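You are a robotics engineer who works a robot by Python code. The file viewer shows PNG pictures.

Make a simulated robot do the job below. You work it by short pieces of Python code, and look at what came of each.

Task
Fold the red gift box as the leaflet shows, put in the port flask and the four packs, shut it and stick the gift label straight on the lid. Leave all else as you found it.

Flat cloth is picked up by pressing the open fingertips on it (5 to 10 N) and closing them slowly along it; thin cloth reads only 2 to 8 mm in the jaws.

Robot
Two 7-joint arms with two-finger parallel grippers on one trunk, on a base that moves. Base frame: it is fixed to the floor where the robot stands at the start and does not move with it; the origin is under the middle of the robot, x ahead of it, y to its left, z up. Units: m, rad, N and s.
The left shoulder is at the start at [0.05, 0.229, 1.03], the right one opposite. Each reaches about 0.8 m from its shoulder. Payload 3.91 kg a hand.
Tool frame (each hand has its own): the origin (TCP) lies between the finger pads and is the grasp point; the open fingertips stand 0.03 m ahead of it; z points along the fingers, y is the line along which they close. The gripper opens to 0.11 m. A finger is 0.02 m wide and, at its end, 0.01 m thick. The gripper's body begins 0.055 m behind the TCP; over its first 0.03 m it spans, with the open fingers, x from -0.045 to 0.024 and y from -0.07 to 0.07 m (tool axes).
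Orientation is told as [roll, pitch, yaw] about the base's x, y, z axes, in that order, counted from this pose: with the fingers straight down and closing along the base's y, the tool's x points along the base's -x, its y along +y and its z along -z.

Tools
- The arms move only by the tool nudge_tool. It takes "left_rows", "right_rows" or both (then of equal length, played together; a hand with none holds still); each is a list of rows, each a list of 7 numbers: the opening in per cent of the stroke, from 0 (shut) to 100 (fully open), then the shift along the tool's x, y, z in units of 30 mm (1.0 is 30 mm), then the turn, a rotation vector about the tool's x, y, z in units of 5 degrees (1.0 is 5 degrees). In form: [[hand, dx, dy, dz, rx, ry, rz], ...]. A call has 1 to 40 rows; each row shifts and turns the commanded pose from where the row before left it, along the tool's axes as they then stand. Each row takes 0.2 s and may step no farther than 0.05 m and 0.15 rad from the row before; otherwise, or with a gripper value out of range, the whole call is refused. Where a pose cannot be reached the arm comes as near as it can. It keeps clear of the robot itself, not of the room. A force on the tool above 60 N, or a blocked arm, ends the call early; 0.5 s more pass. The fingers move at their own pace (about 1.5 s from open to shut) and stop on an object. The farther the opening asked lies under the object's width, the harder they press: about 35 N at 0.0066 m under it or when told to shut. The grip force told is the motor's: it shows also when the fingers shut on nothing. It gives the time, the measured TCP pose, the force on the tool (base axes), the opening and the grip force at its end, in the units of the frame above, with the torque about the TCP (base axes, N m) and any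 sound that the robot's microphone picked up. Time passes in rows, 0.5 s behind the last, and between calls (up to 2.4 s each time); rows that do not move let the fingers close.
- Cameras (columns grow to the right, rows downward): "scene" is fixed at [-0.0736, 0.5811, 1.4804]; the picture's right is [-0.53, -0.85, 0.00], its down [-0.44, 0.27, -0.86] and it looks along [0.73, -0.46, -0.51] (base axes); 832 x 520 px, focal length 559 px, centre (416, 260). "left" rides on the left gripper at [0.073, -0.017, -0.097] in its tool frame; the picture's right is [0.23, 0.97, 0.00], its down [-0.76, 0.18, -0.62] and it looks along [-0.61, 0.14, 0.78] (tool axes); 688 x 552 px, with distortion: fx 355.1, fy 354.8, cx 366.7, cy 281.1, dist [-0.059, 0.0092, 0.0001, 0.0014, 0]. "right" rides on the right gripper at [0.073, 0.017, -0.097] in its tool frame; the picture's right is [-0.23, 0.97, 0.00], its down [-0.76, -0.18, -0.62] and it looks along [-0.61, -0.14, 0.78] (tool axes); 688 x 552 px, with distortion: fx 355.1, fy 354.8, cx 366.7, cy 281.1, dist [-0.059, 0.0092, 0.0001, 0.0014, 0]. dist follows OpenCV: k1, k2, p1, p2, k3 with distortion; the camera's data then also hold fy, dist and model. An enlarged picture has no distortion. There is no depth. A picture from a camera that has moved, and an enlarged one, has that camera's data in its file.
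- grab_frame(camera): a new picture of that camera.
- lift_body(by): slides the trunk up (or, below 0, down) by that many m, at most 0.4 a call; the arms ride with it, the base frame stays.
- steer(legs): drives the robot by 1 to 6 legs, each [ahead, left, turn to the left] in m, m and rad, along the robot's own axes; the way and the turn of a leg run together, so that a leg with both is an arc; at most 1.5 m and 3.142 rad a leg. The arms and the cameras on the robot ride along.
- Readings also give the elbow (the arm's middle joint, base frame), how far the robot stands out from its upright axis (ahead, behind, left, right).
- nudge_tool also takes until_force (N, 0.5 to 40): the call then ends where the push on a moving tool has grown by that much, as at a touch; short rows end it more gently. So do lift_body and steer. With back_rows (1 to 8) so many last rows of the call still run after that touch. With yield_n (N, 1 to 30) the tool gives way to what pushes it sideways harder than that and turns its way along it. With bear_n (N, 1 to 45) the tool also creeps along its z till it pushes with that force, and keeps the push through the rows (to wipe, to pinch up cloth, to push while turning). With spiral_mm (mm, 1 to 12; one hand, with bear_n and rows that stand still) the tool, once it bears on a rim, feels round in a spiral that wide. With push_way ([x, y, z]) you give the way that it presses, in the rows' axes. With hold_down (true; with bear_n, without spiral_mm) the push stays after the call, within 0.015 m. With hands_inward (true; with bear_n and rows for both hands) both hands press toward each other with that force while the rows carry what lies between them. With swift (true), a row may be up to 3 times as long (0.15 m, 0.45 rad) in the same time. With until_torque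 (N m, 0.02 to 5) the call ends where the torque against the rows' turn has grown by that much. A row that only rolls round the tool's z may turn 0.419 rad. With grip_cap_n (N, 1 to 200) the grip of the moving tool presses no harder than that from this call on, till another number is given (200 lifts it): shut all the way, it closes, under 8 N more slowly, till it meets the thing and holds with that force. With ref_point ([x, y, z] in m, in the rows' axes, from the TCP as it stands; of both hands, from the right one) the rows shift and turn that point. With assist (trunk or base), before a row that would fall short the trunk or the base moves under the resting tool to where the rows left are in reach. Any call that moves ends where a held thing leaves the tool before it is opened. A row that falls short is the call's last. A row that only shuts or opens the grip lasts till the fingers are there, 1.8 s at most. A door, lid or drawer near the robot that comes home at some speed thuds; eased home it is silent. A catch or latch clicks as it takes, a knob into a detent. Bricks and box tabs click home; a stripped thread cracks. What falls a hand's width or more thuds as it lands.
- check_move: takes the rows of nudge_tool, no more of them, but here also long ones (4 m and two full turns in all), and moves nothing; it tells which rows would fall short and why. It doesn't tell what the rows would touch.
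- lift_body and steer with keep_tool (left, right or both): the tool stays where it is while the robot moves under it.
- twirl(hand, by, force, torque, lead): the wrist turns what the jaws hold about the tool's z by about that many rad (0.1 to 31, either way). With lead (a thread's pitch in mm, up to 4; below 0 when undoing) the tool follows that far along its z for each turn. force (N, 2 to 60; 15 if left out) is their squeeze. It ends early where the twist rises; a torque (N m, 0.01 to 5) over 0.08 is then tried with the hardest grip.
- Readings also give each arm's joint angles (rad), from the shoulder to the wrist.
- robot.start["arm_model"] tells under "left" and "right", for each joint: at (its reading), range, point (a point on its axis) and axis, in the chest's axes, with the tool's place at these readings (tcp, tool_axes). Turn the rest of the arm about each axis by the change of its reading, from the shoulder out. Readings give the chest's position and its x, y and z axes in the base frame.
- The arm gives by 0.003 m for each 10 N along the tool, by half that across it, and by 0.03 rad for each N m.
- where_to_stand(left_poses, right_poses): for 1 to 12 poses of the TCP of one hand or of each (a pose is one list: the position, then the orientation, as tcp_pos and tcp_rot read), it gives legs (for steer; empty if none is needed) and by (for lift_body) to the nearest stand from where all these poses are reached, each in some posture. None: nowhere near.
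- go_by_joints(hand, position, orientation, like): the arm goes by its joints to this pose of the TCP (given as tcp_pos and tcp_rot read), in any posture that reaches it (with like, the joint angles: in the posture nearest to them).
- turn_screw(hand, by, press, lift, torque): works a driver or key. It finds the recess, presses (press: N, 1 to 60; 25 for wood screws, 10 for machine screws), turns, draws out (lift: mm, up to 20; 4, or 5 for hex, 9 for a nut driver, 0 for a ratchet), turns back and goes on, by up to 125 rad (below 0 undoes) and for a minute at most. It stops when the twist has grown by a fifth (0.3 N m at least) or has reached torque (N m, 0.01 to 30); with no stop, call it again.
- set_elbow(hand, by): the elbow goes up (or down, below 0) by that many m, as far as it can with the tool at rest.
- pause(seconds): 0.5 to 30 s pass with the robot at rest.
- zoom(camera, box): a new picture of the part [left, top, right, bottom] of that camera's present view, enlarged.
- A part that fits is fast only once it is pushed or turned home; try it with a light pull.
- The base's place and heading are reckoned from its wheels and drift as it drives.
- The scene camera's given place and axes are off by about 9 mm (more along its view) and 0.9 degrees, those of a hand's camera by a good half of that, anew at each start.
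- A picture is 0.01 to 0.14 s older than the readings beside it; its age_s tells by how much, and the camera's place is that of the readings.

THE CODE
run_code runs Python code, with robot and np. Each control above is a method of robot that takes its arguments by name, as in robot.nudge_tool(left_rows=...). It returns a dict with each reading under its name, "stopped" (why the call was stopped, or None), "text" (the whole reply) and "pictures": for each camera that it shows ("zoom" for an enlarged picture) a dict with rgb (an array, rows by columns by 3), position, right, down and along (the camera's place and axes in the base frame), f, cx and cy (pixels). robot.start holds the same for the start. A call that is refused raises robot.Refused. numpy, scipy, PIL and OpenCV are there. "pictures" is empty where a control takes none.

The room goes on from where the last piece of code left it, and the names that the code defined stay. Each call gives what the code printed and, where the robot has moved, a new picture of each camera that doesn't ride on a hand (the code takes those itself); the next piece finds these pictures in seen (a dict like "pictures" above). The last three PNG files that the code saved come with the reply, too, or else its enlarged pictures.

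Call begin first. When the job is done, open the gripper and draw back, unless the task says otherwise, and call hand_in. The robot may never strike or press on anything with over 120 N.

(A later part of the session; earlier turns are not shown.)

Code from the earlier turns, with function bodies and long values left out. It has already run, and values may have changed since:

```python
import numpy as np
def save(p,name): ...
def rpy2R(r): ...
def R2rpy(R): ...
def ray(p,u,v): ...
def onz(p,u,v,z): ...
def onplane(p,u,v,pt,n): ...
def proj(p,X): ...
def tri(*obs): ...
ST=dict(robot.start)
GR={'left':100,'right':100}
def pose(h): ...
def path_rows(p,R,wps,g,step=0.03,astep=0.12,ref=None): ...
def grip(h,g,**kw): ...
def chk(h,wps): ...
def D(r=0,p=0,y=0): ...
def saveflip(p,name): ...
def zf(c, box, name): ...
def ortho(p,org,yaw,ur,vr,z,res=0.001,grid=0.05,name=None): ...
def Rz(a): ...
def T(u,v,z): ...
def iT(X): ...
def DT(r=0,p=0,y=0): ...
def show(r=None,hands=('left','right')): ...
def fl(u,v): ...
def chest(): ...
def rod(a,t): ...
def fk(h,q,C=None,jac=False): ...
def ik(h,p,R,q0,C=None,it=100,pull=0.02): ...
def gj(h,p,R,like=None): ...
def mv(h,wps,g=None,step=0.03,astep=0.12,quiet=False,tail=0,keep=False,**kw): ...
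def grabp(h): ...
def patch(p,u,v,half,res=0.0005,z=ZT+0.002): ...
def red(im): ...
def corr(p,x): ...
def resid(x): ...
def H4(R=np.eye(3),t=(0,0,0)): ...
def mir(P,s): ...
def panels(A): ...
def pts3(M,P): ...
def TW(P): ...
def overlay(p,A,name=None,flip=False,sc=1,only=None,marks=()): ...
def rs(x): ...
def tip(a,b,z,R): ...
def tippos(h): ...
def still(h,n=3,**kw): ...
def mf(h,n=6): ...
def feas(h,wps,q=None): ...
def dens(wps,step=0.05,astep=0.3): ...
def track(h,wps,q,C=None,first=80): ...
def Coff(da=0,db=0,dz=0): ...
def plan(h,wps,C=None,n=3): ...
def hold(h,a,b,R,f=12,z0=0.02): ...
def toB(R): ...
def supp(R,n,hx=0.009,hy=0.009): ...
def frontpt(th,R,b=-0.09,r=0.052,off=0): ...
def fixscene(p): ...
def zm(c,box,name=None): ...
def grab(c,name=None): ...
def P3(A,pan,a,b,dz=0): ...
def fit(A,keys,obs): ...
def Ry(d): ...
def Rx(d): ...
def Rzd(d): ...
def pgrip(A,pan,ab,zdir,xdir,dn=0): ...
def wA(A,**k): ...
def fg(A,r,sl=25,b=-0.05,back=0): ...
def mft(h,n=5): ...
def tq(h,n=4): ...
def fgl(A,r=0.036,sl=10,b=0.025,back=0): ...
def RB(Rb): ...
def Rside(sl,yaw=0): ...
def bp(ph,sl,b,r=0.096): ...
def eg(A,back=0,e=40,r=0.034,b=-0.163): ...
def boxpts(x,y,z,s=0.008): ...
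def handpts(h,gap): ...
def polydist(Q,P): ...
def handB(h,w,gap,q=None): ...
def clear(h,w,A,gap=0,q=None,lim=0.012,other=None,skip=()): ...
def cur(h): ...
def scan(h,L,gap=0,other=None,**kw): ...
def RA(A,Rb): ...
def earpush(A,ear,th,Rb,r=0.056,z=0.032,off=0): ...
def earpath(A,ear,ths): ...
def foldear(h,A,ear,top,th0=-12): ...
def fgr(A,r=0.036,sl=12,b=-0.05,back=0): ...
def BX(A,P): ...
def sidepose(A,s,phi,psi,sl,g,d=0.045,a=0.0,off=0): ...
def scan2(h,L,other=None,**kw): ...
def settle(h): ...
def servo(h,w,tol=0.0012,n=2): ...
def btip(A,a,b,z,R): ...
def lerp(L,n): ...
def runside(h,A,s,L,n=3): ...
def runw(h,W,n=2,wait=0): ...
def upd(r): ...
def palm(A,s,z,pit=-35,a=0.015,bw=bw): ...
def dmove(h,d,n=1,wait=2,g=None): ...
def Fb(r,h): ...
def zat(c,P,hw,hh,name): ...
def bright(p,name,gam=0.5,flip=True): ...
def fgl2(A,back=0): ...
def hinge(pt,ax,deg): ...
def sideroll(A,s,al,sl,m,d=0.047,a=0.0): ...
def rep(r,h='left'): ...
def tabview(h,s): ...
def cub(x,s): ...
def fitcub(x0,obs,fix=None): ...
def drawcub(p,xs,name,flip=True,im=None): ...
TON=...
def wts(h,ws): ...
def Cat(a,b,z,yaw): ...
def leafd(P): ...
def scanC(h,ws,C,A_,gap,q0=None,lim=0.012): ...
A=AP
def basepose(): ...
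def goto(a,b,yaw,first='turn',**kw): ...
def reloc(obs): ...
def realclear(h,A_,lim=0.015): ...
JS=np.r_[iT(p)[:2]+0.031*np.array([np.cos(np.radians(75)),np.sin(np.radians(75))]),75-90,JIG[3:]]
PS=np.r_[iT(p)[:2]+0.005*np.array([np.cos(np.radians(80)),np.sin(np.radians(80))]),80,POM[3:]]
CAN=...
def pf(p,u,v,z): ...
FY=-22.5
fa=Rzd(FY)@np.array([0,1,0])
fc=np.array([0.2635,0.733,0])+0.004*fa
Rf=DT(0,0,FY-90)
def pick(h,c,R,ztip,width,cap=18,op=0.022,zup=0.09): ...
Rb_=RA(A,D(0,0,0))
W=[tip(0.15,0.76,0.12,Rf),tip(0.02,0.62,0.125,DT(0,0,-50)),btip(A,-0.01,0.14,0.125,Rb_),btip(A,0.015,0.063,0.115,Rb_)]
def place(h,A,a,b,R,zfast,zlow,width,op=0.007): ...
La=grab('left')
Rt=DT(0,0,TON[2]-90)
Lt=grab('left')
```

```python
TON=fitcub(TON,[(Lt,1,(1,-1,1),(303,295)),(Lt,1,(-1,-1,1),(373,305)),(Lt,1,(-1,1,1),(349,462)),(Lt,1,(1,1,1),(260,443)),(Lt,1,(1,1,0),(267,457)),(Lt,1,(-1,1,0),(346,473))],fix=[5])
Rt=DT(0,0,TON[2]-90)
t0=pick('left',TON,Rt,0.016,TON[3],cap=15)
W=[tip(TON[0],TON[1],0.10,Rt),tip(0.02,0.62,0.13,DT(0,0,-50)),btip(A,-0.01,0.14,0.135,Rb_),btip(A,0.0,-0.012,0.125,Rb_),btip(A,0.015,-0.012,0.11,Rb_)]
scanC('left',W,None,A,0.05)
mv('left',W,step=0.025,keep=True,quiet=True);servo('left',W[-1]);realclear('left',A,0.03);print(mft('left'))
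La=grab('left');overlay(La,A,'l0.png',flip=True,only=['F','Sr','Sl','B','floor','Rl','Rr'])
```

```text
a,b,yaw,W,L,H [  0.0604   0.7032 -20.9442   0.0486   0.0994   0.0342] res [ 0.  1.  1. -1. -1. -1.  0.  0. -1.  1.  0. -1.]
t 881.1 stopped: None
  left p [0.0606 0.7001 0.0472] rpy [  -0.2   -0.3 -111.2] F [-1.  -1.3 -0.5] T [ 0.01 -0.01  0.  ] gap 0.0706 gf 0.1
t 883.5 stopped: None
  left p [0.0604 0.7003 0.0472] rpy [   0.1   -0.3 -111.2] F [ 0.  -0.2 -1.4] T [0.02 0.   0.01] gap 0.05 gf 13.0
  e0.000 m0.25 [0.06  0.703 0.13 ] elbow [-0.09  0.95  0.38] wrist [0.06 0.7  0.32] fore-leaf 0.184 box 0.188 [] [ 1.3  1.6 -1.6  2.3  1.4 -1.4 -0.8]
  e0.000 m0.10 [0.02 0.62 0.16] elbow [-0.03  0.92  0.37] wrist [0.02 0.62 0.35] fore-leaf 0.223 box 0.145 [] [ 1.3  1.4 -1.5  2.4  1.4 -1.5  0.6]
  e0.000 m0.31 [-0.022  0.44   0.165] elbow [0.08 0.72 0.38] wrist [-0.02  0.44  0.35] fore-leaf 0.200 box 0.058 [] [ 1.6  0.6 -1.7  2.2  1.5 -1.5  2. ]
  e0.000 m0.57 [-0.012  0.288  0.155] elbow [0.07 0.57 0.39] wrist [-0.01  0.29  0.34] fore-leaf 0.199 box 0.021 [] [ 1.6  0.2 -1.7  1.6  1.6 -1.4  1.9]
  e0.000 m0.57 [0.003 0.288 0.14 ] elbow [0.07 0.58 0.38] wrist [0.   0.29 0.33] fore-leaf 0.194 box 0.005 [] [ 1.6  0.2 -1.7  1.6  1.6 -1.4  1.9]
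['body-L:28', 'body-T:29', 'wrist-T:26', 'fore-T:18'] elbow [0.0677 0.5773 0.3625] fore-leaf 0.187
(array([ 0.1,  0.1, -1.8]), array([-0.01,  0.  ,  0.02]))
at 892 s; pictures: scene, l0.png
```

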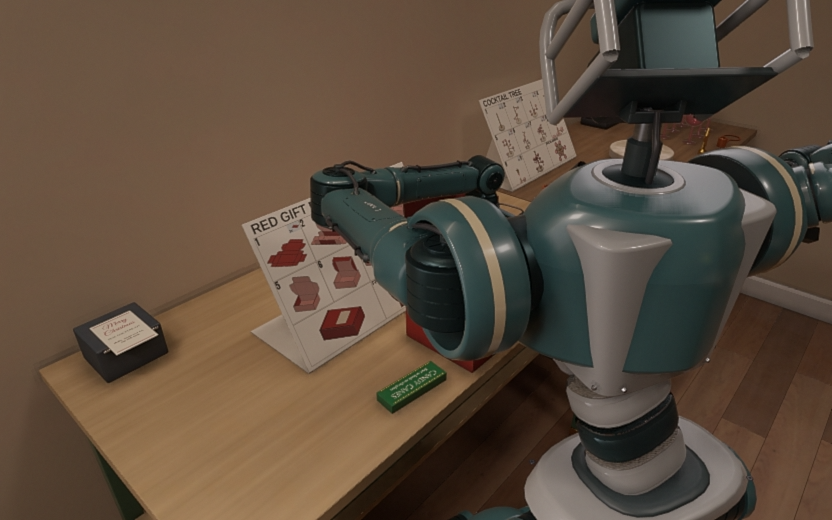

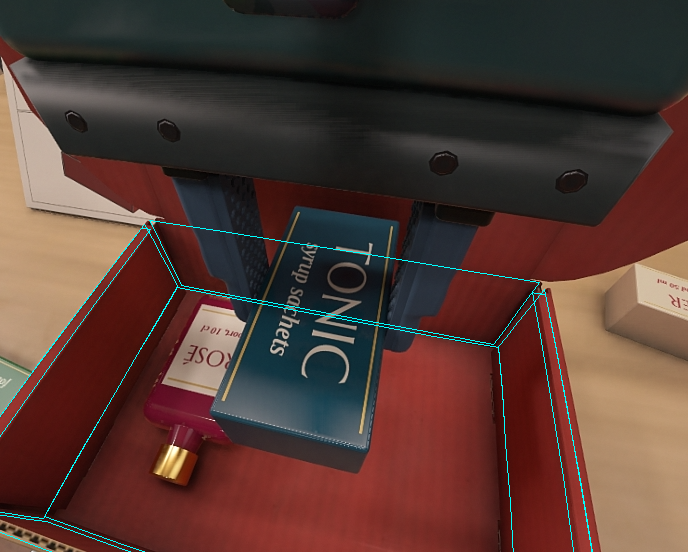

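```python
place('left',A,0.012,-0.012,Rb_,0.029,0.010,0.05,op=0.006)
La=grab('left');overlay(La,A,'l0.png',flip=True,only=['F','Sr','Sl','B','floor','Rl','Rr'])
Rc_=DT(0,0,CAN[2]-90)
W=[btip(A,-0.02,0.14,0.13,Rb_),tip(CAN[0],CAN[1],0.10,Rc_),tip(CAN[0],CAN[1],0.004,Rc_)]
scanC('left',W,None,A,0.07);chk('left',W)
mv('left',W[:2],g=80,quiet=True,tail=3)
Lt=grab('left');drawcub(Lt,[CAN],'l.png')
```

```text
t 895.9 stopped: stopped in row 6 (left hand): the force on the tool changed by as much as was asked; the commanded pose now lies on the row's line, as far along as the tool got
  left p [-0.0007  0.2854  0.0522] rpy [ 0.1 -0.2  0.1] F [-0.1  0.6 -2.2] T [-0.01 -0.01 -0.01] gap 0.05 gf 13.7
  ## stopped in row 6 (left hand): the force on the tool changed by as much as was asked; the commanded pose now lies on the row's line, as far along as the tool got
placed tip [-0.0005  0.2854  0.0222]
t 896.5 stopped: None
  left p [-0.0005  0.2853  0.0521] rpy [ 0.1 -0.2  0.1] F [-1.1 -0.1  0.7] T [ 0.01 -0.   -0.02] gap 0.0556 gf 0.1
  e0.000 m0.29 [-0.032  0.44   0.16 ] elbow [0.08 0.72 0.39] wrist [-0.03  0.44  0.35] fore-leaf 0.204 box 0.064 [] [ 1.6  0.6 -1.7  2.2  1.5 -1.4  2. ]
  e0.000 m0.05 [-0.043  0.533  0.13 ] elbow [0.05 0.82 0.37] wrist [-0.04  0.53  0.32] fore-leaf 0.237 box 0.110 [] [ 1.5  1.  -1.8  2.5  1.3 -1.4  0.3]
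  e0.000 m0.20 [-0.043  0.533  0.034] elbow [0.04 0.81 0.3 ] wrist [-0.04  0.53  0.22] fore-leaf 0.202 box 0.071 ['finger-table:4'] [ 1.1  0.9 -1.8  2.3  1.  -1.4  0.2]
every row is in reach
at 904 s; pictures: scene, l0.png, l.png
```

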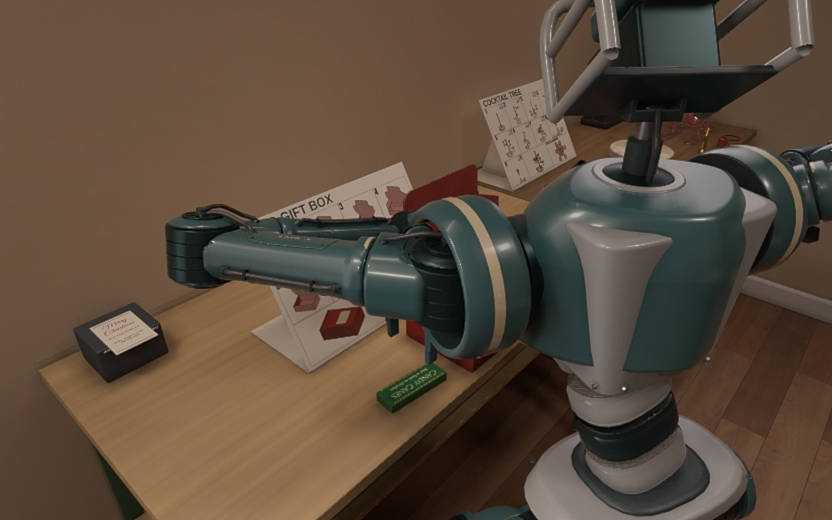

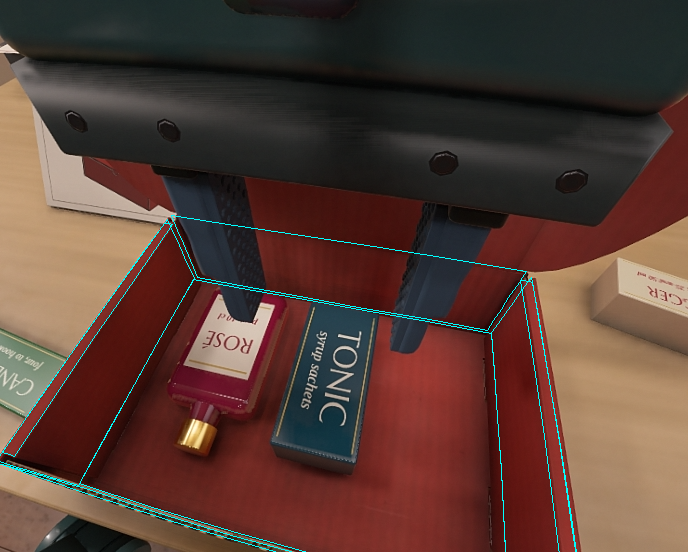

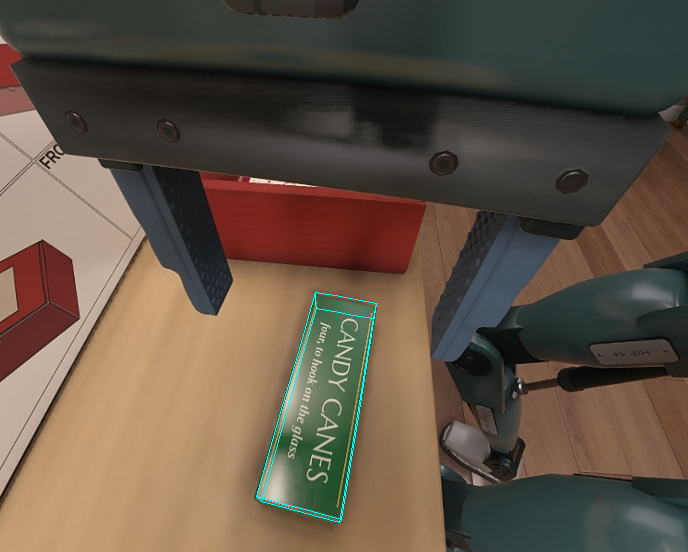

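```python
import inspect
print(A, CAN, JS, PS)
print(tippos('left'), tippos('right'), basepose())
ps=grab('scene','s.png'); pl=grab('left','l.png')
```

```text
{'F': 90, 'a': -0.012, 'b': 0.3, 'yaw': 0, 'B': 89, 'Dr': 6, 'EBr': 90, 'EFr': 90, 'EBl': 90, 'EFl': 90, 'Sl': 90, 'Rl': 90, 'Il': 90, 'Sr': 90, 'Rr': 90, 'Ir': 90} [-0.0432  0.5332 -6.6109  0.0433  0.1288  0.0208] [  0.1114   0.0389 -15.       0.041    0.0819   0.0393] [ 0.0995 -0.0634 80.      0.0502  0.0689  0.0296]
[-0.0418  0.5336  0.0983] [-0.4124  0.0023  0.1704] (np.float64(-0.3697819575913881), np.float64(0.48620007054029374), np.float64(-24.42417226735642))
at 904 s; pictures: s.png, l.png
```

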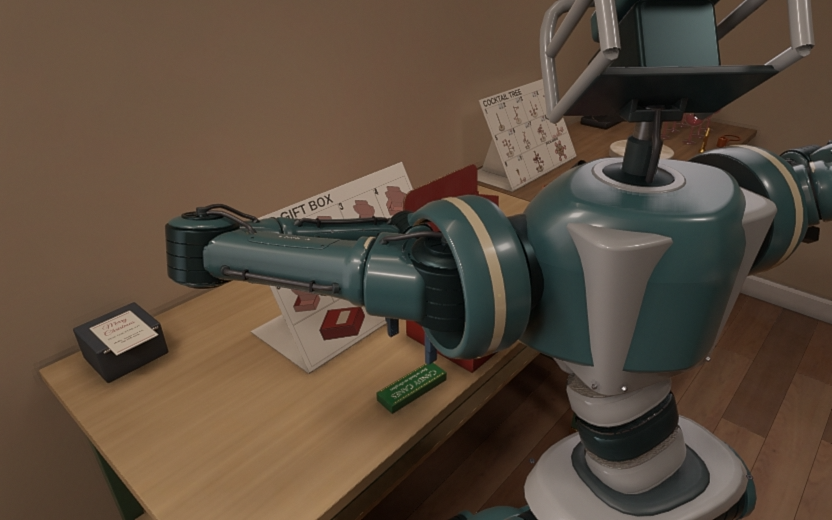

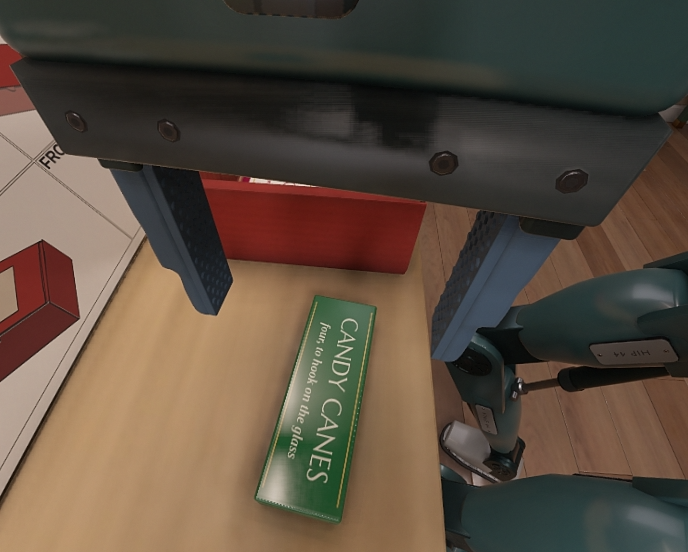

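```python
tp=pick('left',CAN,Rc_,0.004,CAN[3],cap=15)
print(tp)
mv('left',[tip(CAN[0],CAN[1],0.05,Rc_)],step=0.012,keep=True,tail=1)
pl=grab('left','l.png')
```

```text
t 909.3 stopped: None
  left p [-0.0424  0.5314  0.0366] rpy [  0.3   0.2 -96.9] F [ 0.3  0.2 -0.6] T [ 0.02  0.02 -0.01] gap 0.0652 gf 0.1
t 911.4 stopped: None
  left p [-0.0425  0.5314  0.0366] rpy [  0.3   0.1 -96.9] F [0.  0.4 0.8] T [-0.01 -0.02 -0.05] gap 0.044 gf 12.4
[-0.0423  0.5314  0.0066]
t 912.6 stopped: None
  left p [-0.0431  0.5312  0.0818] rpy [  0.3   0.1 -96.9] F [-0.  -0.4 -0.9] T [ 0.02 -0.01 -0.01] gap 0.044 gf 12.4
at 913 s; pictures: scene, l.png
```

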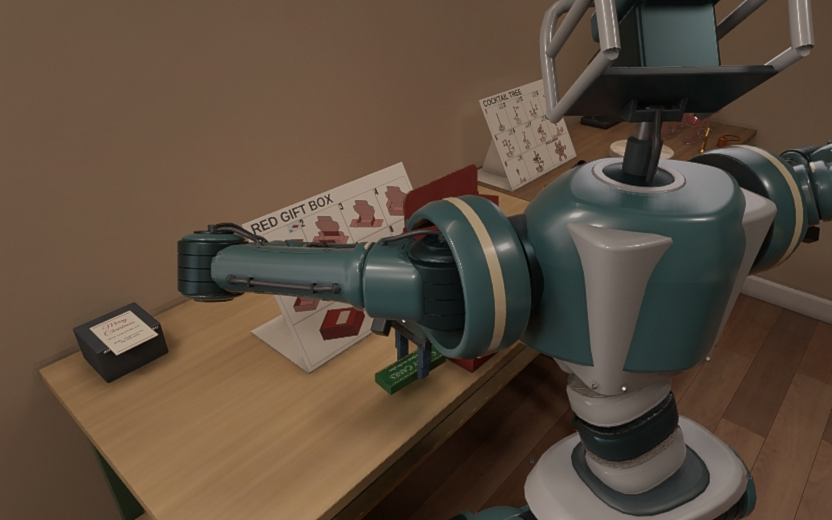

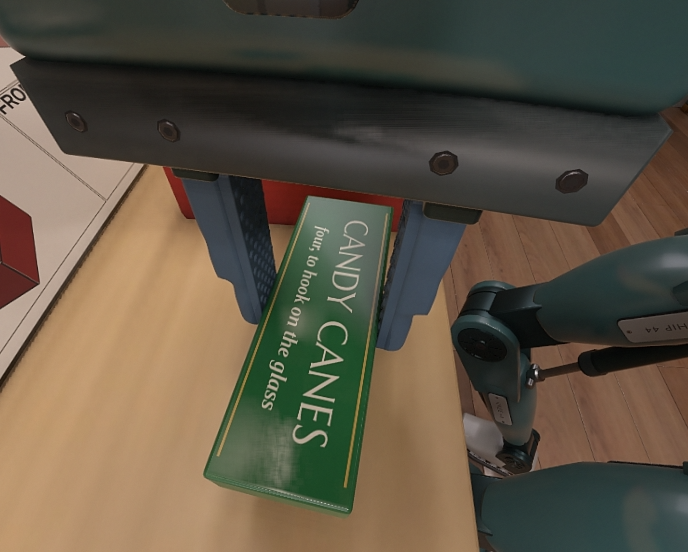

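```python
ws=[tip(CAN[0],CAN[1],0.135,Rc_),btip(A,-0.02,0.16,0.135,Rb_),btip(A,-0.003,0.063,0.125,Rb_)]
print(chk('left',ws))
r=mv('left',ws,step=0.025,keep=True,tail=2)
pl=grab('left','l.png')
overlay(pl,A,'ov.png',True)
```

```text
every row is in reach
{'stopped': None, 'text': 'every row is in reach', 'every row is in reach': '', 'pictures': {}}
t 917.8 stopped: None
  left p [-0.0153  0.3607  0.1572] rpy [ 0.1 -0.5 -0.4] F [-0.5  0.4 -0.1] T [ 0.01 -0.01 -0.02] gap 0.044 gf 11.5
at 918 s; pictures: scene, l.png, ov.png
```

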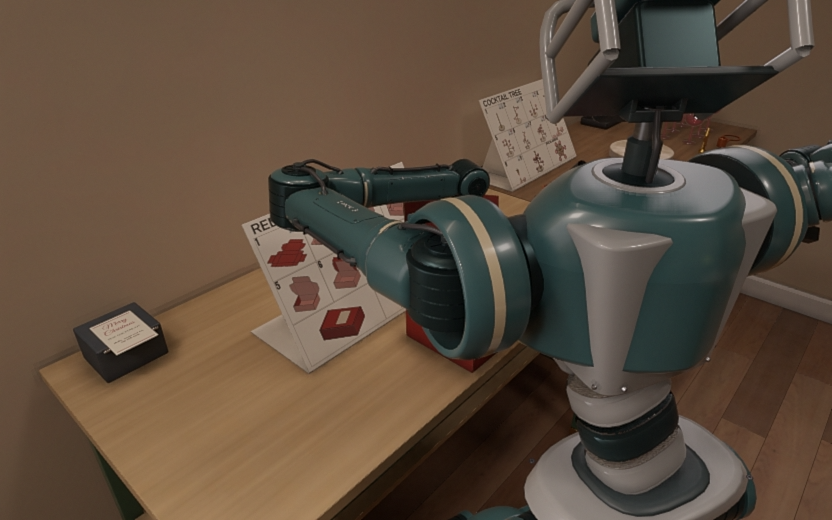

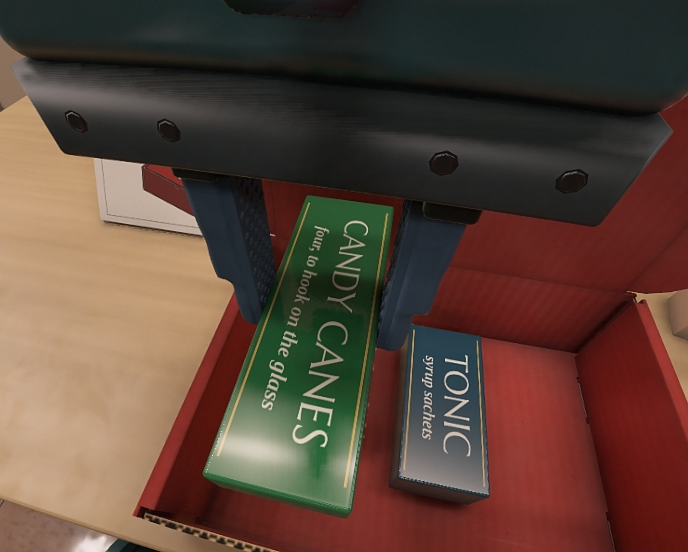

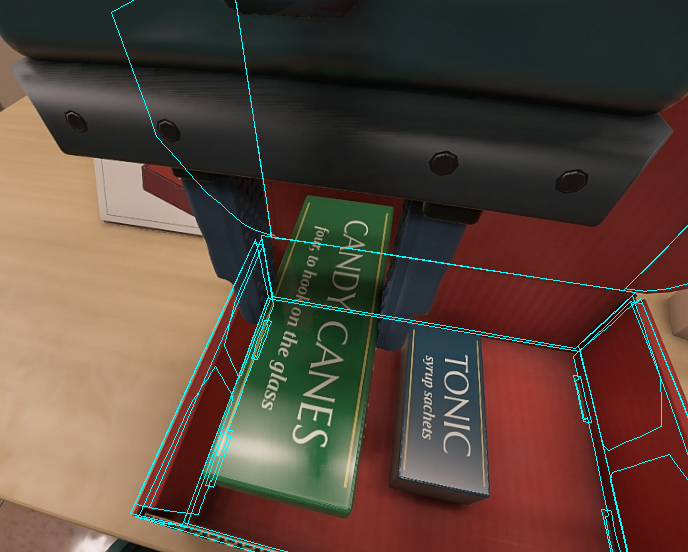

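```python
tp=tippos('left');zt_=tp[2]-0.0066+0.021
for u,v in [(305,196),(392,207),(352,508),(203,470)]:
    print(np.round(pf(pl,u,v,zt_),4))
print(tp)
```

```text
[0.0442 0.3815 0.1416]
[0.0445 0.3384 0.1416]
[-0.0804  0.338   0.1416]
[-0.0803  0.3811  0.1416]
[-0.015   0.3607  0.1272]
at 918 s; pictures: none, as the robot has not moved
```

```python
mv('left',[btip(A,0.009,0.064,0.10,Rb_)],step=0.012,keep=True,quiet=True,tail=1)
place('left',A,0.009,0.064,Rb_,0.052,0.030,0.044)
pl=grab('left','l.png')
show(None,('left',))
```

```text
t 922.6 stopped: stopped in row 11 (left hand): the force on the tool changed by as much as was asked; the commanded pose now lies on the row's line, as far along as the tool got
  left p [-0.0033  0.3636  0.0658] rpy [ 0.1 -0.3 -0.5] F [0.4 0.5 0.9] T [ 0.03  0.03 -0.02] gap 0.044 gf 12.9
  ## stopped in row 11 (left hand): the force on the tool changed by as much as was asked; the commanded pose now lies on the row's line, as far along as the tool got
placed tip [-0.0031  0.3637  0.0358]
t 923.2 stopped: None
  left p [-0.0033  0.3636  0.0658] rpy [ 0.3 -0.2 -0.3] F [0.7 0.2 0.6] T [-0.03  0.01  0.01] gap 0.051 gf 0.0
t 925.7 stopped: None
  left p [-0.0166  0.3642  0.1548] rpy [-0.2  0.  -0. ] F [-0.5  0.4  0. ] T [ 0.03 -0.01  0.  ] gap 0.051 gf 0.0
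at 926 s; pictures: scene, l.png
```

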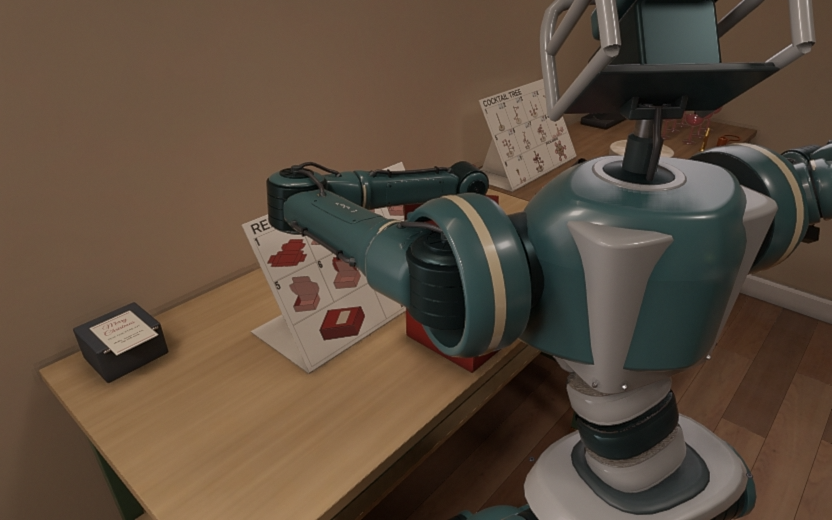

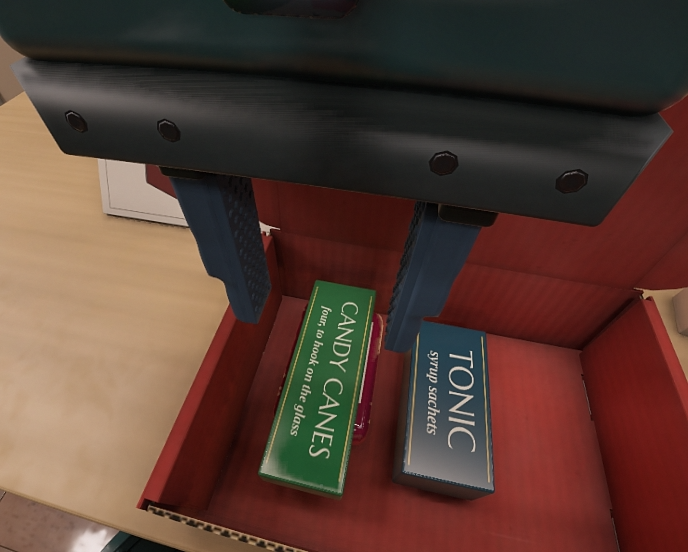

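```python
print(iT(np.array(ST['chest position'])),basepose(),ST['trunk travel left (down, up)'])
print(iT(pose('right')[0]),np.round(ST['right_joint angles'],2));print(iT(pose('left')[0]),np.round(ST['left_joint angles'],2))
Rj=DT(0,0,-15);Rp=DT(0,0,80);Rp2=DT(0,0,-100);Rp3=DT(0,0,-10)
for C in [(-0.40,0.2,0.38,0),(-0.38,0.22,0.38,0)]:
    print(C)
    ws=[tip(0.111,0.039,0.10,Rj),tip(0.111,0.039,0.018,Rj),tip(0.05,0.06,0.14,Rj),btip(A,0.016,-0.075,0.13,Rb_),btip(A,0.016,-0.075,0.02,Rb_)]
    q=scanC('right',ws,Cat(*C),A,0.06)
    for RR in [Rp,Rp2,Rp3]:
        ws=[tip(0.0995,-0.063,0.10,RR),tip(0.0995,-0.063,0.004,RR)]
        scanC('right',ws,Cat(*C),A,0.07,q0=q)
```

```text
[-0.3674  0.4881  0.3847] (np.float64(-0.3697819575913881), np.float64(0.48620007054029374), np.float64(-24.42417226735642)) [-0.364, 0.139]
[-0.4167  0.0052  0.2   ] [ 0.96  2.52 -1.38  2.48  1.71 -0.91  0.15]
[-0.0166  0.3642  0.1548] [ 1.55  0.39 -1.68  1.94  1.51 -1.47  1.97]
(-0.4, 0.2, 0.38, 0)
  e0.000 m0.40 [0.111 0.039 0.13 ] elbow [-0.09 -0.18  0.31] wrist [0.11 0.04 0.32] fore-leaf 0.200 box 0.081 [] [ 1.3  0.6 -1.4  1.5  1.3 -1.6  1.2]
  e0.000 m0.60 [0.111 0.039 0.048] elbow [-0.09 -0.18  0.29] wrist [0.11 0.04 0.24] fore-leaf 0.174 box 0.034 [] [ 1.2  0.6 -1.5  1.4  1.3 -1.4  1.1]
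  e0.000 m0.50 [0.05 0.06 0.17] elbow [-0.09 -0.2   0.38] wrist [0.05 0.06 0.36] fore-leaf 0.245 box 0.088 ['body-Dr:11'] [ 1.6  0.7 -1.6  1.8  1.6 -1.5  1.4]
  e0.000 m0.57 [0.004 0.225 0.16 ] elbow [-0.04 -0.07  0.39] wrist [0.   0.22 0.35] fore-leaf 0.237 box 0.026 [] [ 1.6  0.2 -1.7  1.7  1.6 -1.4  1.5]
  e0.000 m0.57 [0.004 0.225 0.05 ] elbow [-0.05 -0.06  0.31] wrist [0.   0.22 0.24] fore-leaf 0.183 box 0.012 ['finger-EBr:1', 'finger-EFr:11', 'finger-Sr:6', 'finger-Rr:-0', 'finger-Ir:-1'] [ 1.4  0.2 -1.8  1.6  1.3 -1.4  1.5]
  e0.000 m0.59 [ 0.099 -0.063  0.13 ] elbow [-0.13 -0.25  0.37] wrist [ 0.1  -0.06  0.32] fore-leaf 0.286 box 0.154 [] [ 1.5  0.9 -1.7  1.6  1.5 -1.4 -0.7]
  e0.000 m0.71 [ 0.099 -0.063  0.034] elbow [-0.13 -0.24  0.31] wrist [ 0.1  -0.06  0.22] fore-leaf 0.262 box 0.125 ['finger-table:4'] [ 1.3  0.8 -1.6  1.5  1.4 -1.3 -0.7]
  e0.000 m0.51 [ 0.099 -0.063  0.13 ] elbow [-0.13 -0.25  0.35] wrist [ 0.1  -0.06  0.32] fore-leaf 0.286 box 0.154 [] [ 1.5  0.9 -1.6  1.6  1.5 -1.5  2.5]
  e0.000 m0.55 [ 0.099 -0.063  0.034] elbow [-0.13 -0.24  0.3 ] wrist [ 0.1  -0.06  0.22] fore-leaf 0.262 box 0.125 ['finger-table:4'] [ 1.2  0.8 -1.5  1.5  1.3 -1.3  2.5]
  e0.000 m0.57 [ 0.099 -0.063  0.13 ] elbow [-0.13 -0.25  0.36] wrist [ 0.1  -0.06  0.32] fore-leaf 0.286 box 0.154 [] [ 1.5  0.9 -1.7  1.6  1.5 -1.4  0.9]
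  e0.000 m0.71 [ 0.099 -0.063  0.034] elbow [-0.13 -0.24  0.31] wrist [ 0.1  -0.06  0.22] fore-leaf 0.262 box 0.125 ['finger-table:4'] [ 1.3  0.8 -1.6  1.5  1.4 -1.3  0.9]
(-0.38, 0.22, 0.38, 0)
  e0.000 m0.40 [0.111 0.039 0.13 ] elbow [-0.09 -0.19  0.31] wrist [0.11 0.04 0.32] fore-leaf 0.200 box 0.081 [] [ 1.3  0.7 -1.4  1.6  1.4 -1.6  1.2]
  e0.000 m0.60 [0.111 0.039 0.048] elbow [-0.09 -0.18  0.29] wrist [0.11 0.04 0.24] fore-leaf 0.174 box 0.034 [] [ 1.2  0.7 -1.5  1.5  1.3 -1.4  1.2]
  e0.000 m0.49 [0.05 0.06 0.17] elbow [-0.09 -0.21  0.38] wrist [0.05 0.06 0.36] fore-leaf 0.245 box 0.088 ['body-Dr:11'] [ 1.6  0.8 -1.6  1.9  1.5 -1.5  1.4]
  e0.000 m0.58 [0.004 0.225 0.16 ] elbow [-0.03 -0.07  0.39] wrist [0.   0.22 0.35] fore-leaf 0.237 box 0.026 [] [ 1.6  0.3 -1.7  1.8  1.6 -1.4  1.5]
  e0.000 m0.65 [0.004 0.225 0.05 ] elbow [-0.03 -0.06  0.31] wrist [0.   0.22 0.24] fore-leaf 0.183 box 0.012 ['finger-EBr:1', 'finger-EFr:11', 'finger-Sr:6', 'finger-Rr:-0', 'finger-Ir:-1'] [ 1.4  0.2 -1.8  1.7  1.3 -1.3  1.5]
  e0.000 m0.59 [ 0.099 -0.063  0.13 ] elbow [-0.13 -0.25  0.37] wrist [ 0.1  -0.06  0.32] fore-leaf 0.286 box 0.154 [] [ 1.5  0.9 -1.7  1.7  1.5 -1.4 -0.7]
  e0.000 m0.73 [ 0.099 -0.063  0.034] elbow [-0.13 -0.24  0.31] wrist [ 0.1  -0.06  0.22] fore-leaf 0.262 box 0.125 ['finger-table:4'] [ 1.3  0.9 -1.6  1.6  1.4 -1.3 -0.7]
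  e0.000 m0.52 [ 0.099 -0.063  0.13 ] elbow [-0.13 -0.25  0.36] wrist [ 0.1  -0.06  0.32] fore-leaf 0.286 box 0.154 [] [ 1.4  0.9 -1.6  1.7  1.5 -1.5  2.5]
  e0.000 m0.55 [ 0.099 -0.063  0.034] elbow [-0.13 -0.24  0.3 ] wrist [ 0.1  -0.06  0.22] fore-leaf 0.262 box 0.125 ['finger-table:4'] [ 1.2  0.9 -1.5  1.6  1.3 -1.3  2.5]
  e0.000 m0.58 [ 0.099 -0.063  0.13 ] elbow [-0.13 -0.25  0.36] wrist [ 0.1  -0.06  0.32] fore-leaf 0.286 box 0.154 [] [ 1.5  0.9 -1.7  1.7  1.5 -1.4  0.9]
  e0.000 m0.72 [ 0.099 -0.063  0.034] elbow [-0.13 -0.24  0.31] wrist [ 0.1  -0.06  0.22] fore-leaf 0.262 box 0.125 ['finger-table:4'] [ 1.2  0.9 -1.6  1.6  1.4 -1.3  0.9]
at 926 s; pictures: none, as the robot has not moved
```

```python
ws=[tip(-0.05,0.45,0.15,DT(0,0,-10)),tip(-0.06,0.66,0.16,DT(0,0,-24))]
print(chk('left',ws)['text'])
mv('left',ws,keep=True,tail=1)
realclear('left',A)
goto(-0.39,0.21,0)
print(tippos('left'),tippos('right'),iT(np.array(ST['chest position'])))
ws=[tip(-0.15,-0.15,0.17,DT(0,0,-20)),tip(0.03,0.0,0.15,DT(0,0,-15))]
print(chk('right',ws)['text']);print(np.round(R2rpy(pose('right')[1]),2))
```

```text
left hand would fall short: row 2 (row 2: joint 4 at its end (1 is at the shoulder); short by 0.131 m and 0.14 rad; the last pose is in reach with the trunk moved by -0.2 m; with assist the robot looks for a place from which the rows are in reach)
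left hand would fall short: row 2 (row 2: joint 4 at its end (1 is at the shoulder); short by 0.131 m and 0.14 rad; the last pose is in reach with the trunk moved by -0.2 m; with assist the robot looks for a place from which the rows are in reach)
t 927.8 stopped: None
  left p [-0.0542  0.5302  0.182 ] rpy [ -0.1   0.  -15. ] F [-0.1 -0.1 -0.4] T [ 0.03 -0.01 -0.03] gap 0.051 gf 0.0
  ## left hand out of reach, approached as far as the arm can: row 8 (row 8: joint 4 at its end (1 is at the shoulder); short by 0.027 m and 0.035 rad)
[] elbow [0.0514 0.811  0.3901] fore-leaf 0.255
base [-0.383  0.211  0.557] None []
[-0.116   0.3813  0.1523] [-0.221  -0.2485  0.1694] [-0.3846  0.2107  0.3849]
right hand would fall short: row 1, 2 (row 1: joint 4 at its end (1 is at the shoulder); short by 0.1 m and 0.209 rad; another posture of the arm reaches the last pose; with assist the robot looks for a place from which the rows are in reach)
right hand would fall short: row 1, 2 (row 1: joint 4 at its end (1 is at the shoulder); short by 0.1 m and 0.209 rad; another posture of the arm reaches the last pose; with assist the robot looks for a place from which the rows are in reach)
[-0.01 -0.18  0.13]
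at 932 s; pictures: scene
```

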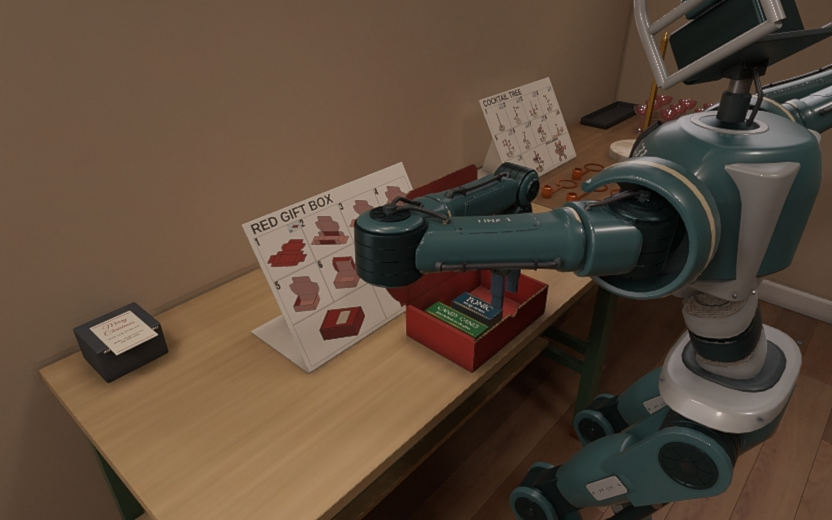

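```python
def safe(h,ws,**kw):
    t=chk(h,ws)['text']
    if 'fall short' in t: raise Exception('short')
    return mv(h,ws,**kw)
safe('left',[tip(-0.06,0.56,0.16,DT(0,0,0))],tail=1)
realclear('left',A)
safe('right',[tip(-0.07,-0.22,0.17,DT(0,0,-10)),tip(0.07,-0.03,0.13,DT(0,0,-10))],tail=2)
realclear('right',A)
pr=grab('right','r.png')
drawcub(pr,[JS,PS],'ov.png')
overlay(pr,A,'ov2.png',True)
```

```text
every row is in reach
t 933.9 stopped: None
  left p [-0.0603  0.5571  0.1901] rpy [-0.1  0.  -0. ] F [ 0.   0.7 -1. ] T [-0.   -0.01  0.01] gap 0.051 gf 0.0
[] elbow [-0.2943  0.7478  0.384 ] fore-leaf 0.309
every row is in reach
t 937.2 stopped: None
  right p [ 0.0689 -0.0282  0.1609] rpy [ -0.1   0.1 -10. ] F [0.4 0.2 0.5] T [ 0.   -0.02 -0.01] gap 0.093 gf 0.0
[] elbow [-0.1372 -0.2354  0.2844] fore-leaf 0.284
at 937 s; pictures: scene, r.png, ov.png, ov2.png
```

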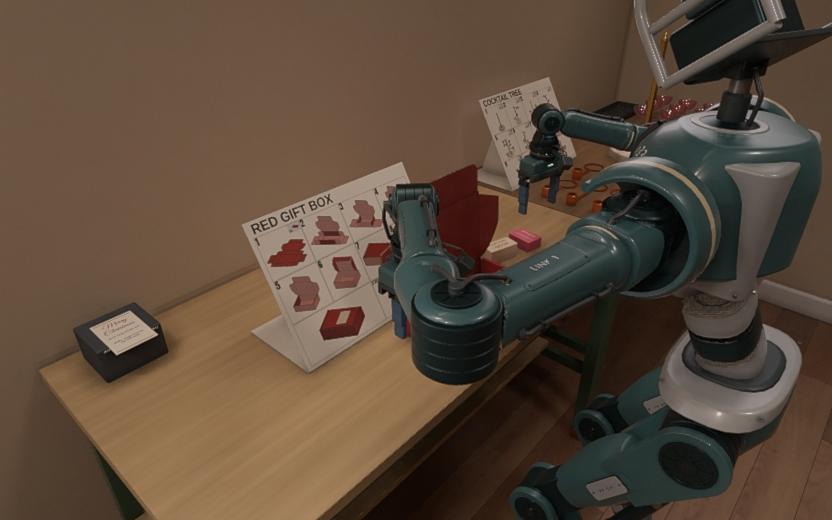

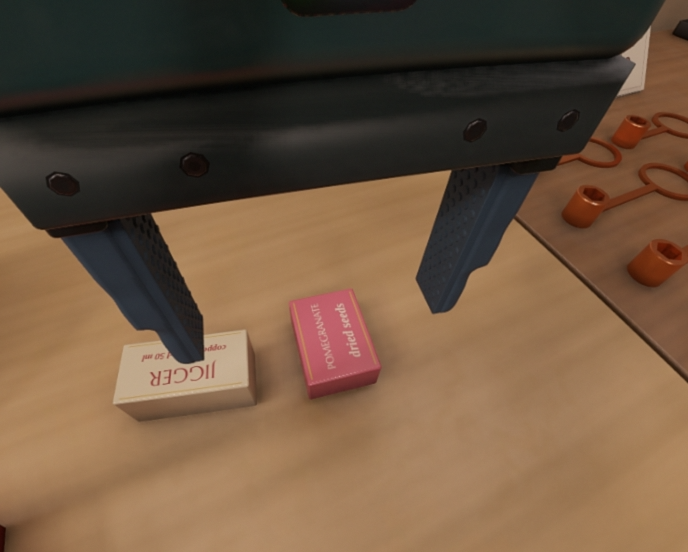

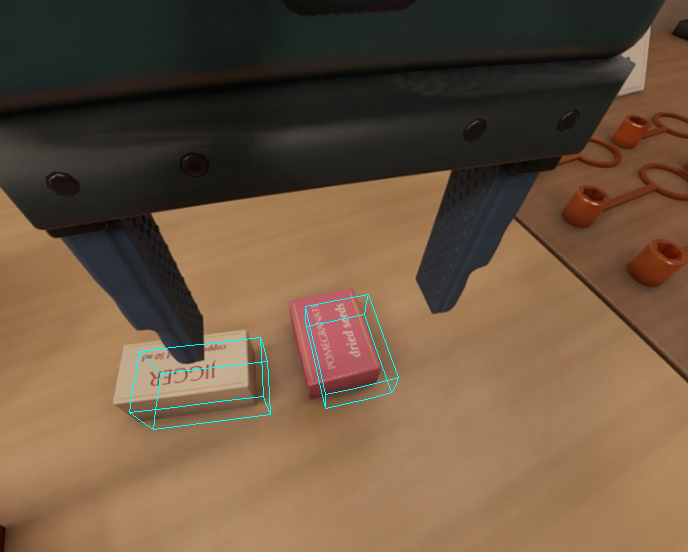

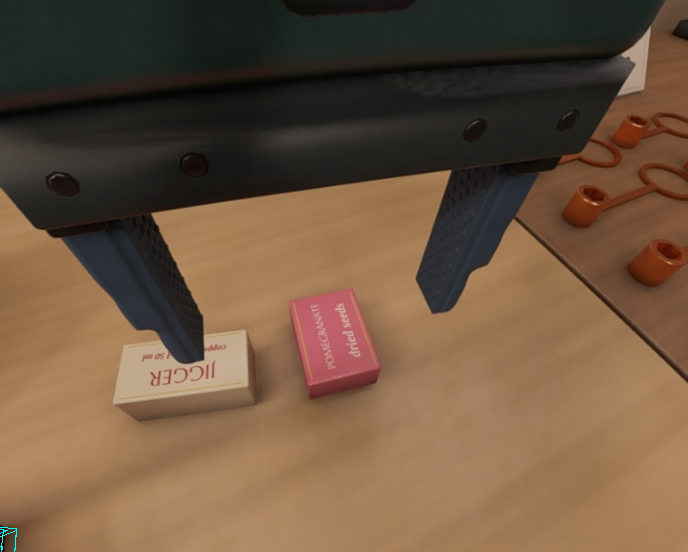

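```python
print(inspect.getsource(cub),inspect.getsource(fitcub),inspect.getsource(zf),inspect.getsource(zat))
pz=zf('right',(100,260,400,460),'z.png')
pl=grab('left','l.png');overlay(pl,A,'ov.png',True)
```

```text
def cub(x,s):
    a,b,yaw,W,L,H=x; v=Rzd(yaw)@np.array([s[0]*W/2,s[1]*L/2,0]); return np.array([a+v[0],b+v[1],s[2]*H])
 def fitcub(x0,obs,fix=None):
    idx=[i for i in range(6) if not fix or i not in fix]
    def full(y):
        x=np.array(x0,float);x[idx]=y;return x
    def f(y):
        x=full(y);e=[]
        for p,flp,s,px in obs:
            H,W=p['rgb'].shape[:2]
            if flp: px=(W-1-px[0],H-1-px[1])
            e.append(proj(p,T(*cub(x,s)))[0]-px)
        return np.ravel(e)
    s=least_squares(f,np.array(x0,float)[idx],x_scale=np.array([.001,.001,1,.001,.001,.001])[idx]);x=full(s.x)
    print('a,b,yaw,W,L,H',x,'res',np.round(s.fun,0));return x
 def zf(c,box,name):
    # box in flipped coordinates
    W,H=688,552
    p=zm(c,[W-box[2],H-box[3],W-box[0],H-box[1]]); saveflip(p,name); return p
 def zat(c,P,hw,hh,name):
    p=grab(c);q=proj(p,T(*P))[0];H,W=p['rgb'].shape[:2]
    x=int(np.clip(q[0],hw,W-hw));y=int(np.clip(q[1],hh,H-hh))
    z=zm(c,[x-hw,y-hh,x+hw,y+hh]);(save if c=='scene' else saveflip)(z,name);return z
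at 937 s; pictures: z.png, l.png, ov.png
```

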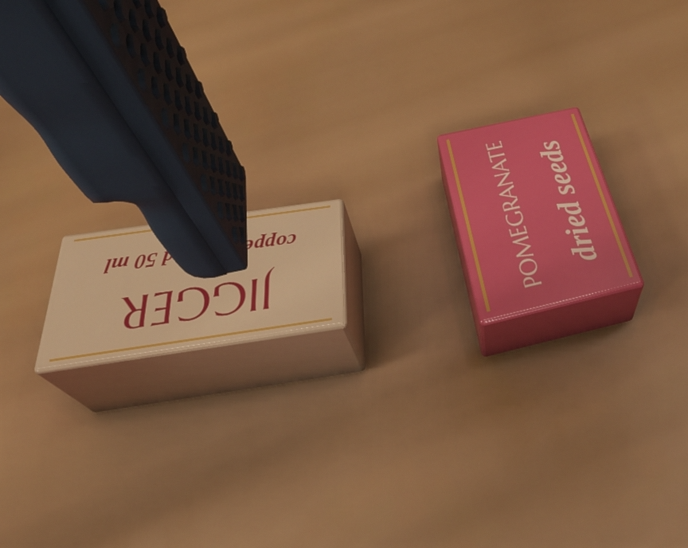

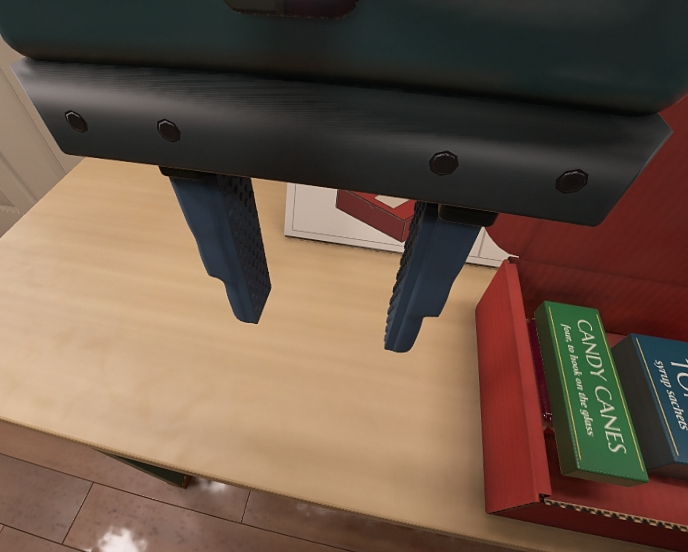

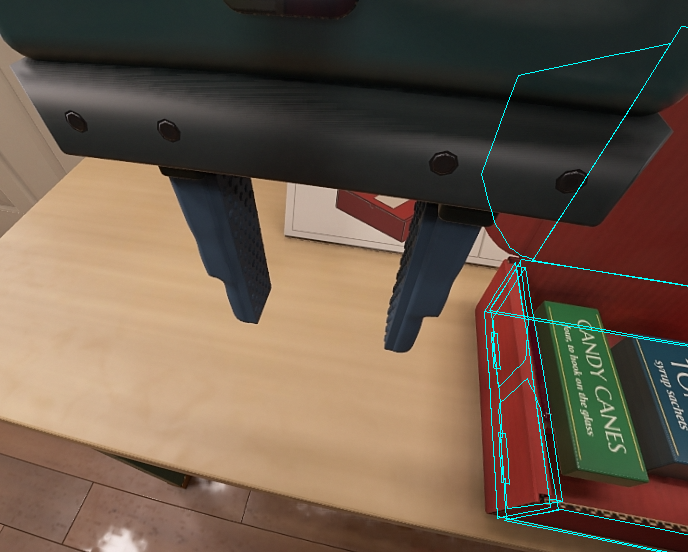

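```python
oj=[((-1,1,1),(35,373)),((-1,-1,1),(346,327)),((1,-1,1),(341,199)),((1,1,1),(63,236))]
op_=[((1,1,1),(481,324)),((-1,1,1),(644,284)),((-1,-1,1),(578,108)),((1,-1,1),(437,135))]
obs=[(pz,True,cub(JS,s),px) for s,px in oj]+[(pz,True,cub(PS,s),px) for s,px in op_]
obs+=[(pl,True,BX(A,(-0.0855,0.1305,0)),(485,514))]*3+[(pl,True,(0.13,0.635,0),(285,236))]
reloc(obs)
JS=fitcub(JS,[(pz,True,s,px) for s,px in oj],fix=[3,4,5])
PS=fitcub(PS,[(pz,True,s,px) for s,px in op_],fix=[3,4,5])
drawcub(pr,[JS,PS],'ov2.png');overlay(pl,A,'ov.png',True)
```

```text
drift [0.0092 0.0065 0.9883] [-0.9 -1.   1.7 -1.   0.9 -0.7 -1.2 -0.8 -0.2 -0.1  0.5 -0.6  0.5  1.2
 -0.5  0.6 -0.9  0.7 -0.9  0.7 -0.9  0.7  1.4 -0.6  1.4]
a,b,yaw,W,L,H [  0.1119   0.0388 -14.8029   0.041    0.0819   0.0393] res [-3. -1.  3.  0.  2.  0. -3. -1.]
a,b,yaw,W,L,H [ 0.0993 -0.0634 80.0916  0.0502  0.0689  0.0296] res [-1. -1.  1. -2.  1.  2. -1.  1.]
at 937 s; pictures: ov2.png, ov.png
```

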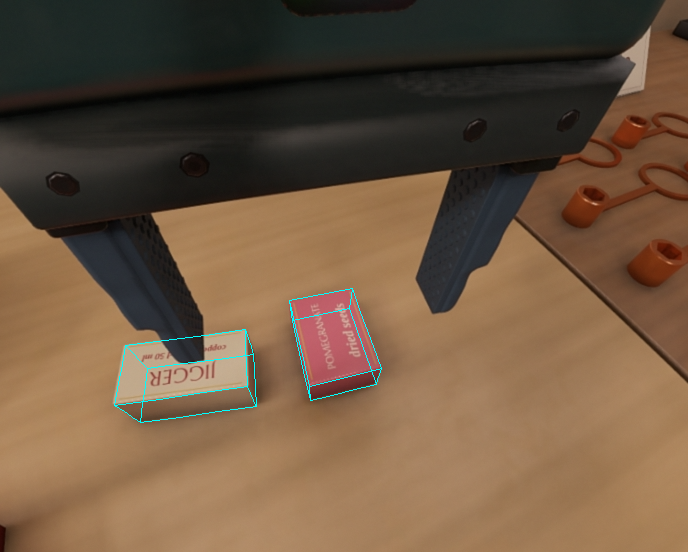

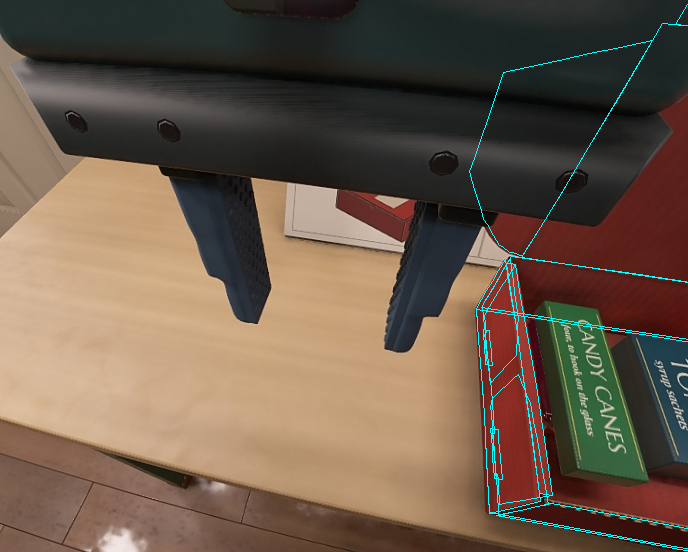

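```python
Rj=DT(0,0,JS[2]+90);Rb_=RA(A,D(0,0,0))
ws=[tip(JS[0],JS[1],0.09,Rj),tip(JS[0],JS[1],0.019,Rj),tip(JS[0],JS[1],0.10,Rj),tip(0.03,0.02,0.125,DT(0,0,40)),tip(-0.02,0.08,0.125,Rb_),btip(A,-0.008,-0.073,0.125,Rb_),btip(A,0.016,-0.073,0.11,Rb_),btip(A,0.016,-0.073,0.022,Rb_)]
chk('right',ws)
scan('right',[(w,A) for w in dens(ws)[::2]]+[(ws[-1],A)],gap=0.048,other=cur('left'))
```

```text
every row is in reach
  e0.000 m0.46 [0.112 0.039 0.09 ] []
  e0.000 m0.62 [0.112 0.039 0.019] []
  e0.000 m0.53 [0.112 0.039 0.1  ] []
  e0.000 m0.53 [0.057 0.026 0.117] []
  e0.000 m0.51 [0.013 0.04  0.125] []
  e0.000 m0.42 [-0.02   0.08   0.125] []
  e0.000 m0.58 [-0.02   0.178  0.125] []
  e0.000 m0.60 [0.004 0.227 0.11 ] []
  e0.000 m0.59 [0.004 0.227 0.022] ['finger-EBr:9', 'finger-Rr:7', 'finger-Ir:6']
  e0.000 m0.59 [0.004 0.227 0.022] ['finger-EBr:9', 'finger-Rr:7', 'finger-Ir:6']
at 937 s; pictures: scene
```

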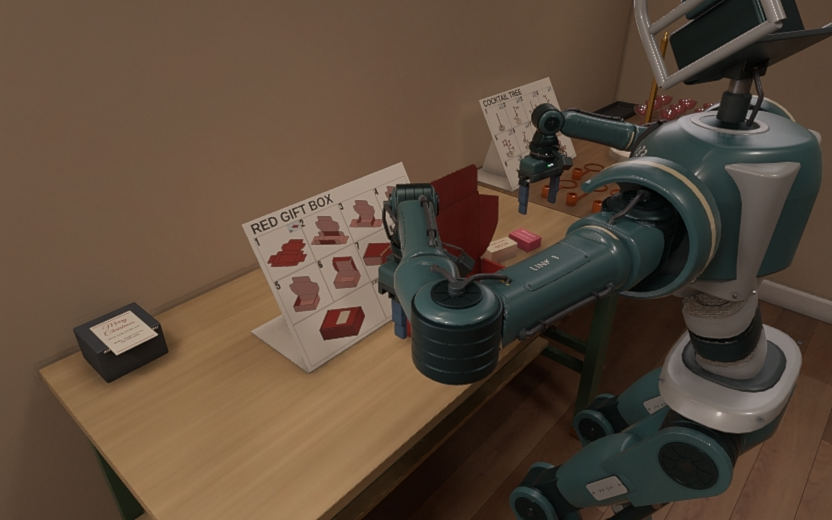

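```python
tp=pick('right',JS,Rj,0.018,JS[3],cap=15);print(tp);zj=tp[2]
assert abs(ST['right_finger_gap']-0.041)<0.005
mv('right',ws[2:7],step=0.025,keep=True,tail=2)
pr=grab('right','r.png');overlay(pr,A,'ov.png',True)
```

```text
t 944.2 stopped: None
  right p [0.1132 0.0383 0.048 ] rpy [ 0.   0.  75.4] F [ 0.  -0.2 -0.5] T [-0.01  0.   -0.01] gap 0.0624 gf 0.0
t 946.5 stopped: None
  right p [0.1128 0.0385 0.0483] rpy [ 0.   0.  75.4] F [ 0.6 -0.3  0.1] T [ 0.   -0.03 -0.01] gap 0.0409 gf 12.8
[0.1128 0.0385 0.0183]
t 951.8 stopped: None
  right p [0.0029 0.2257 0.1412] rpy [ 0.2 -0.3  0.4] F [ 0.7  0.1 -1. ] T [ 0.01 -0.01  0.04] gap 0.0409 gf 12.4
at 952 s; pictures: scene, r.png, ov.png
```

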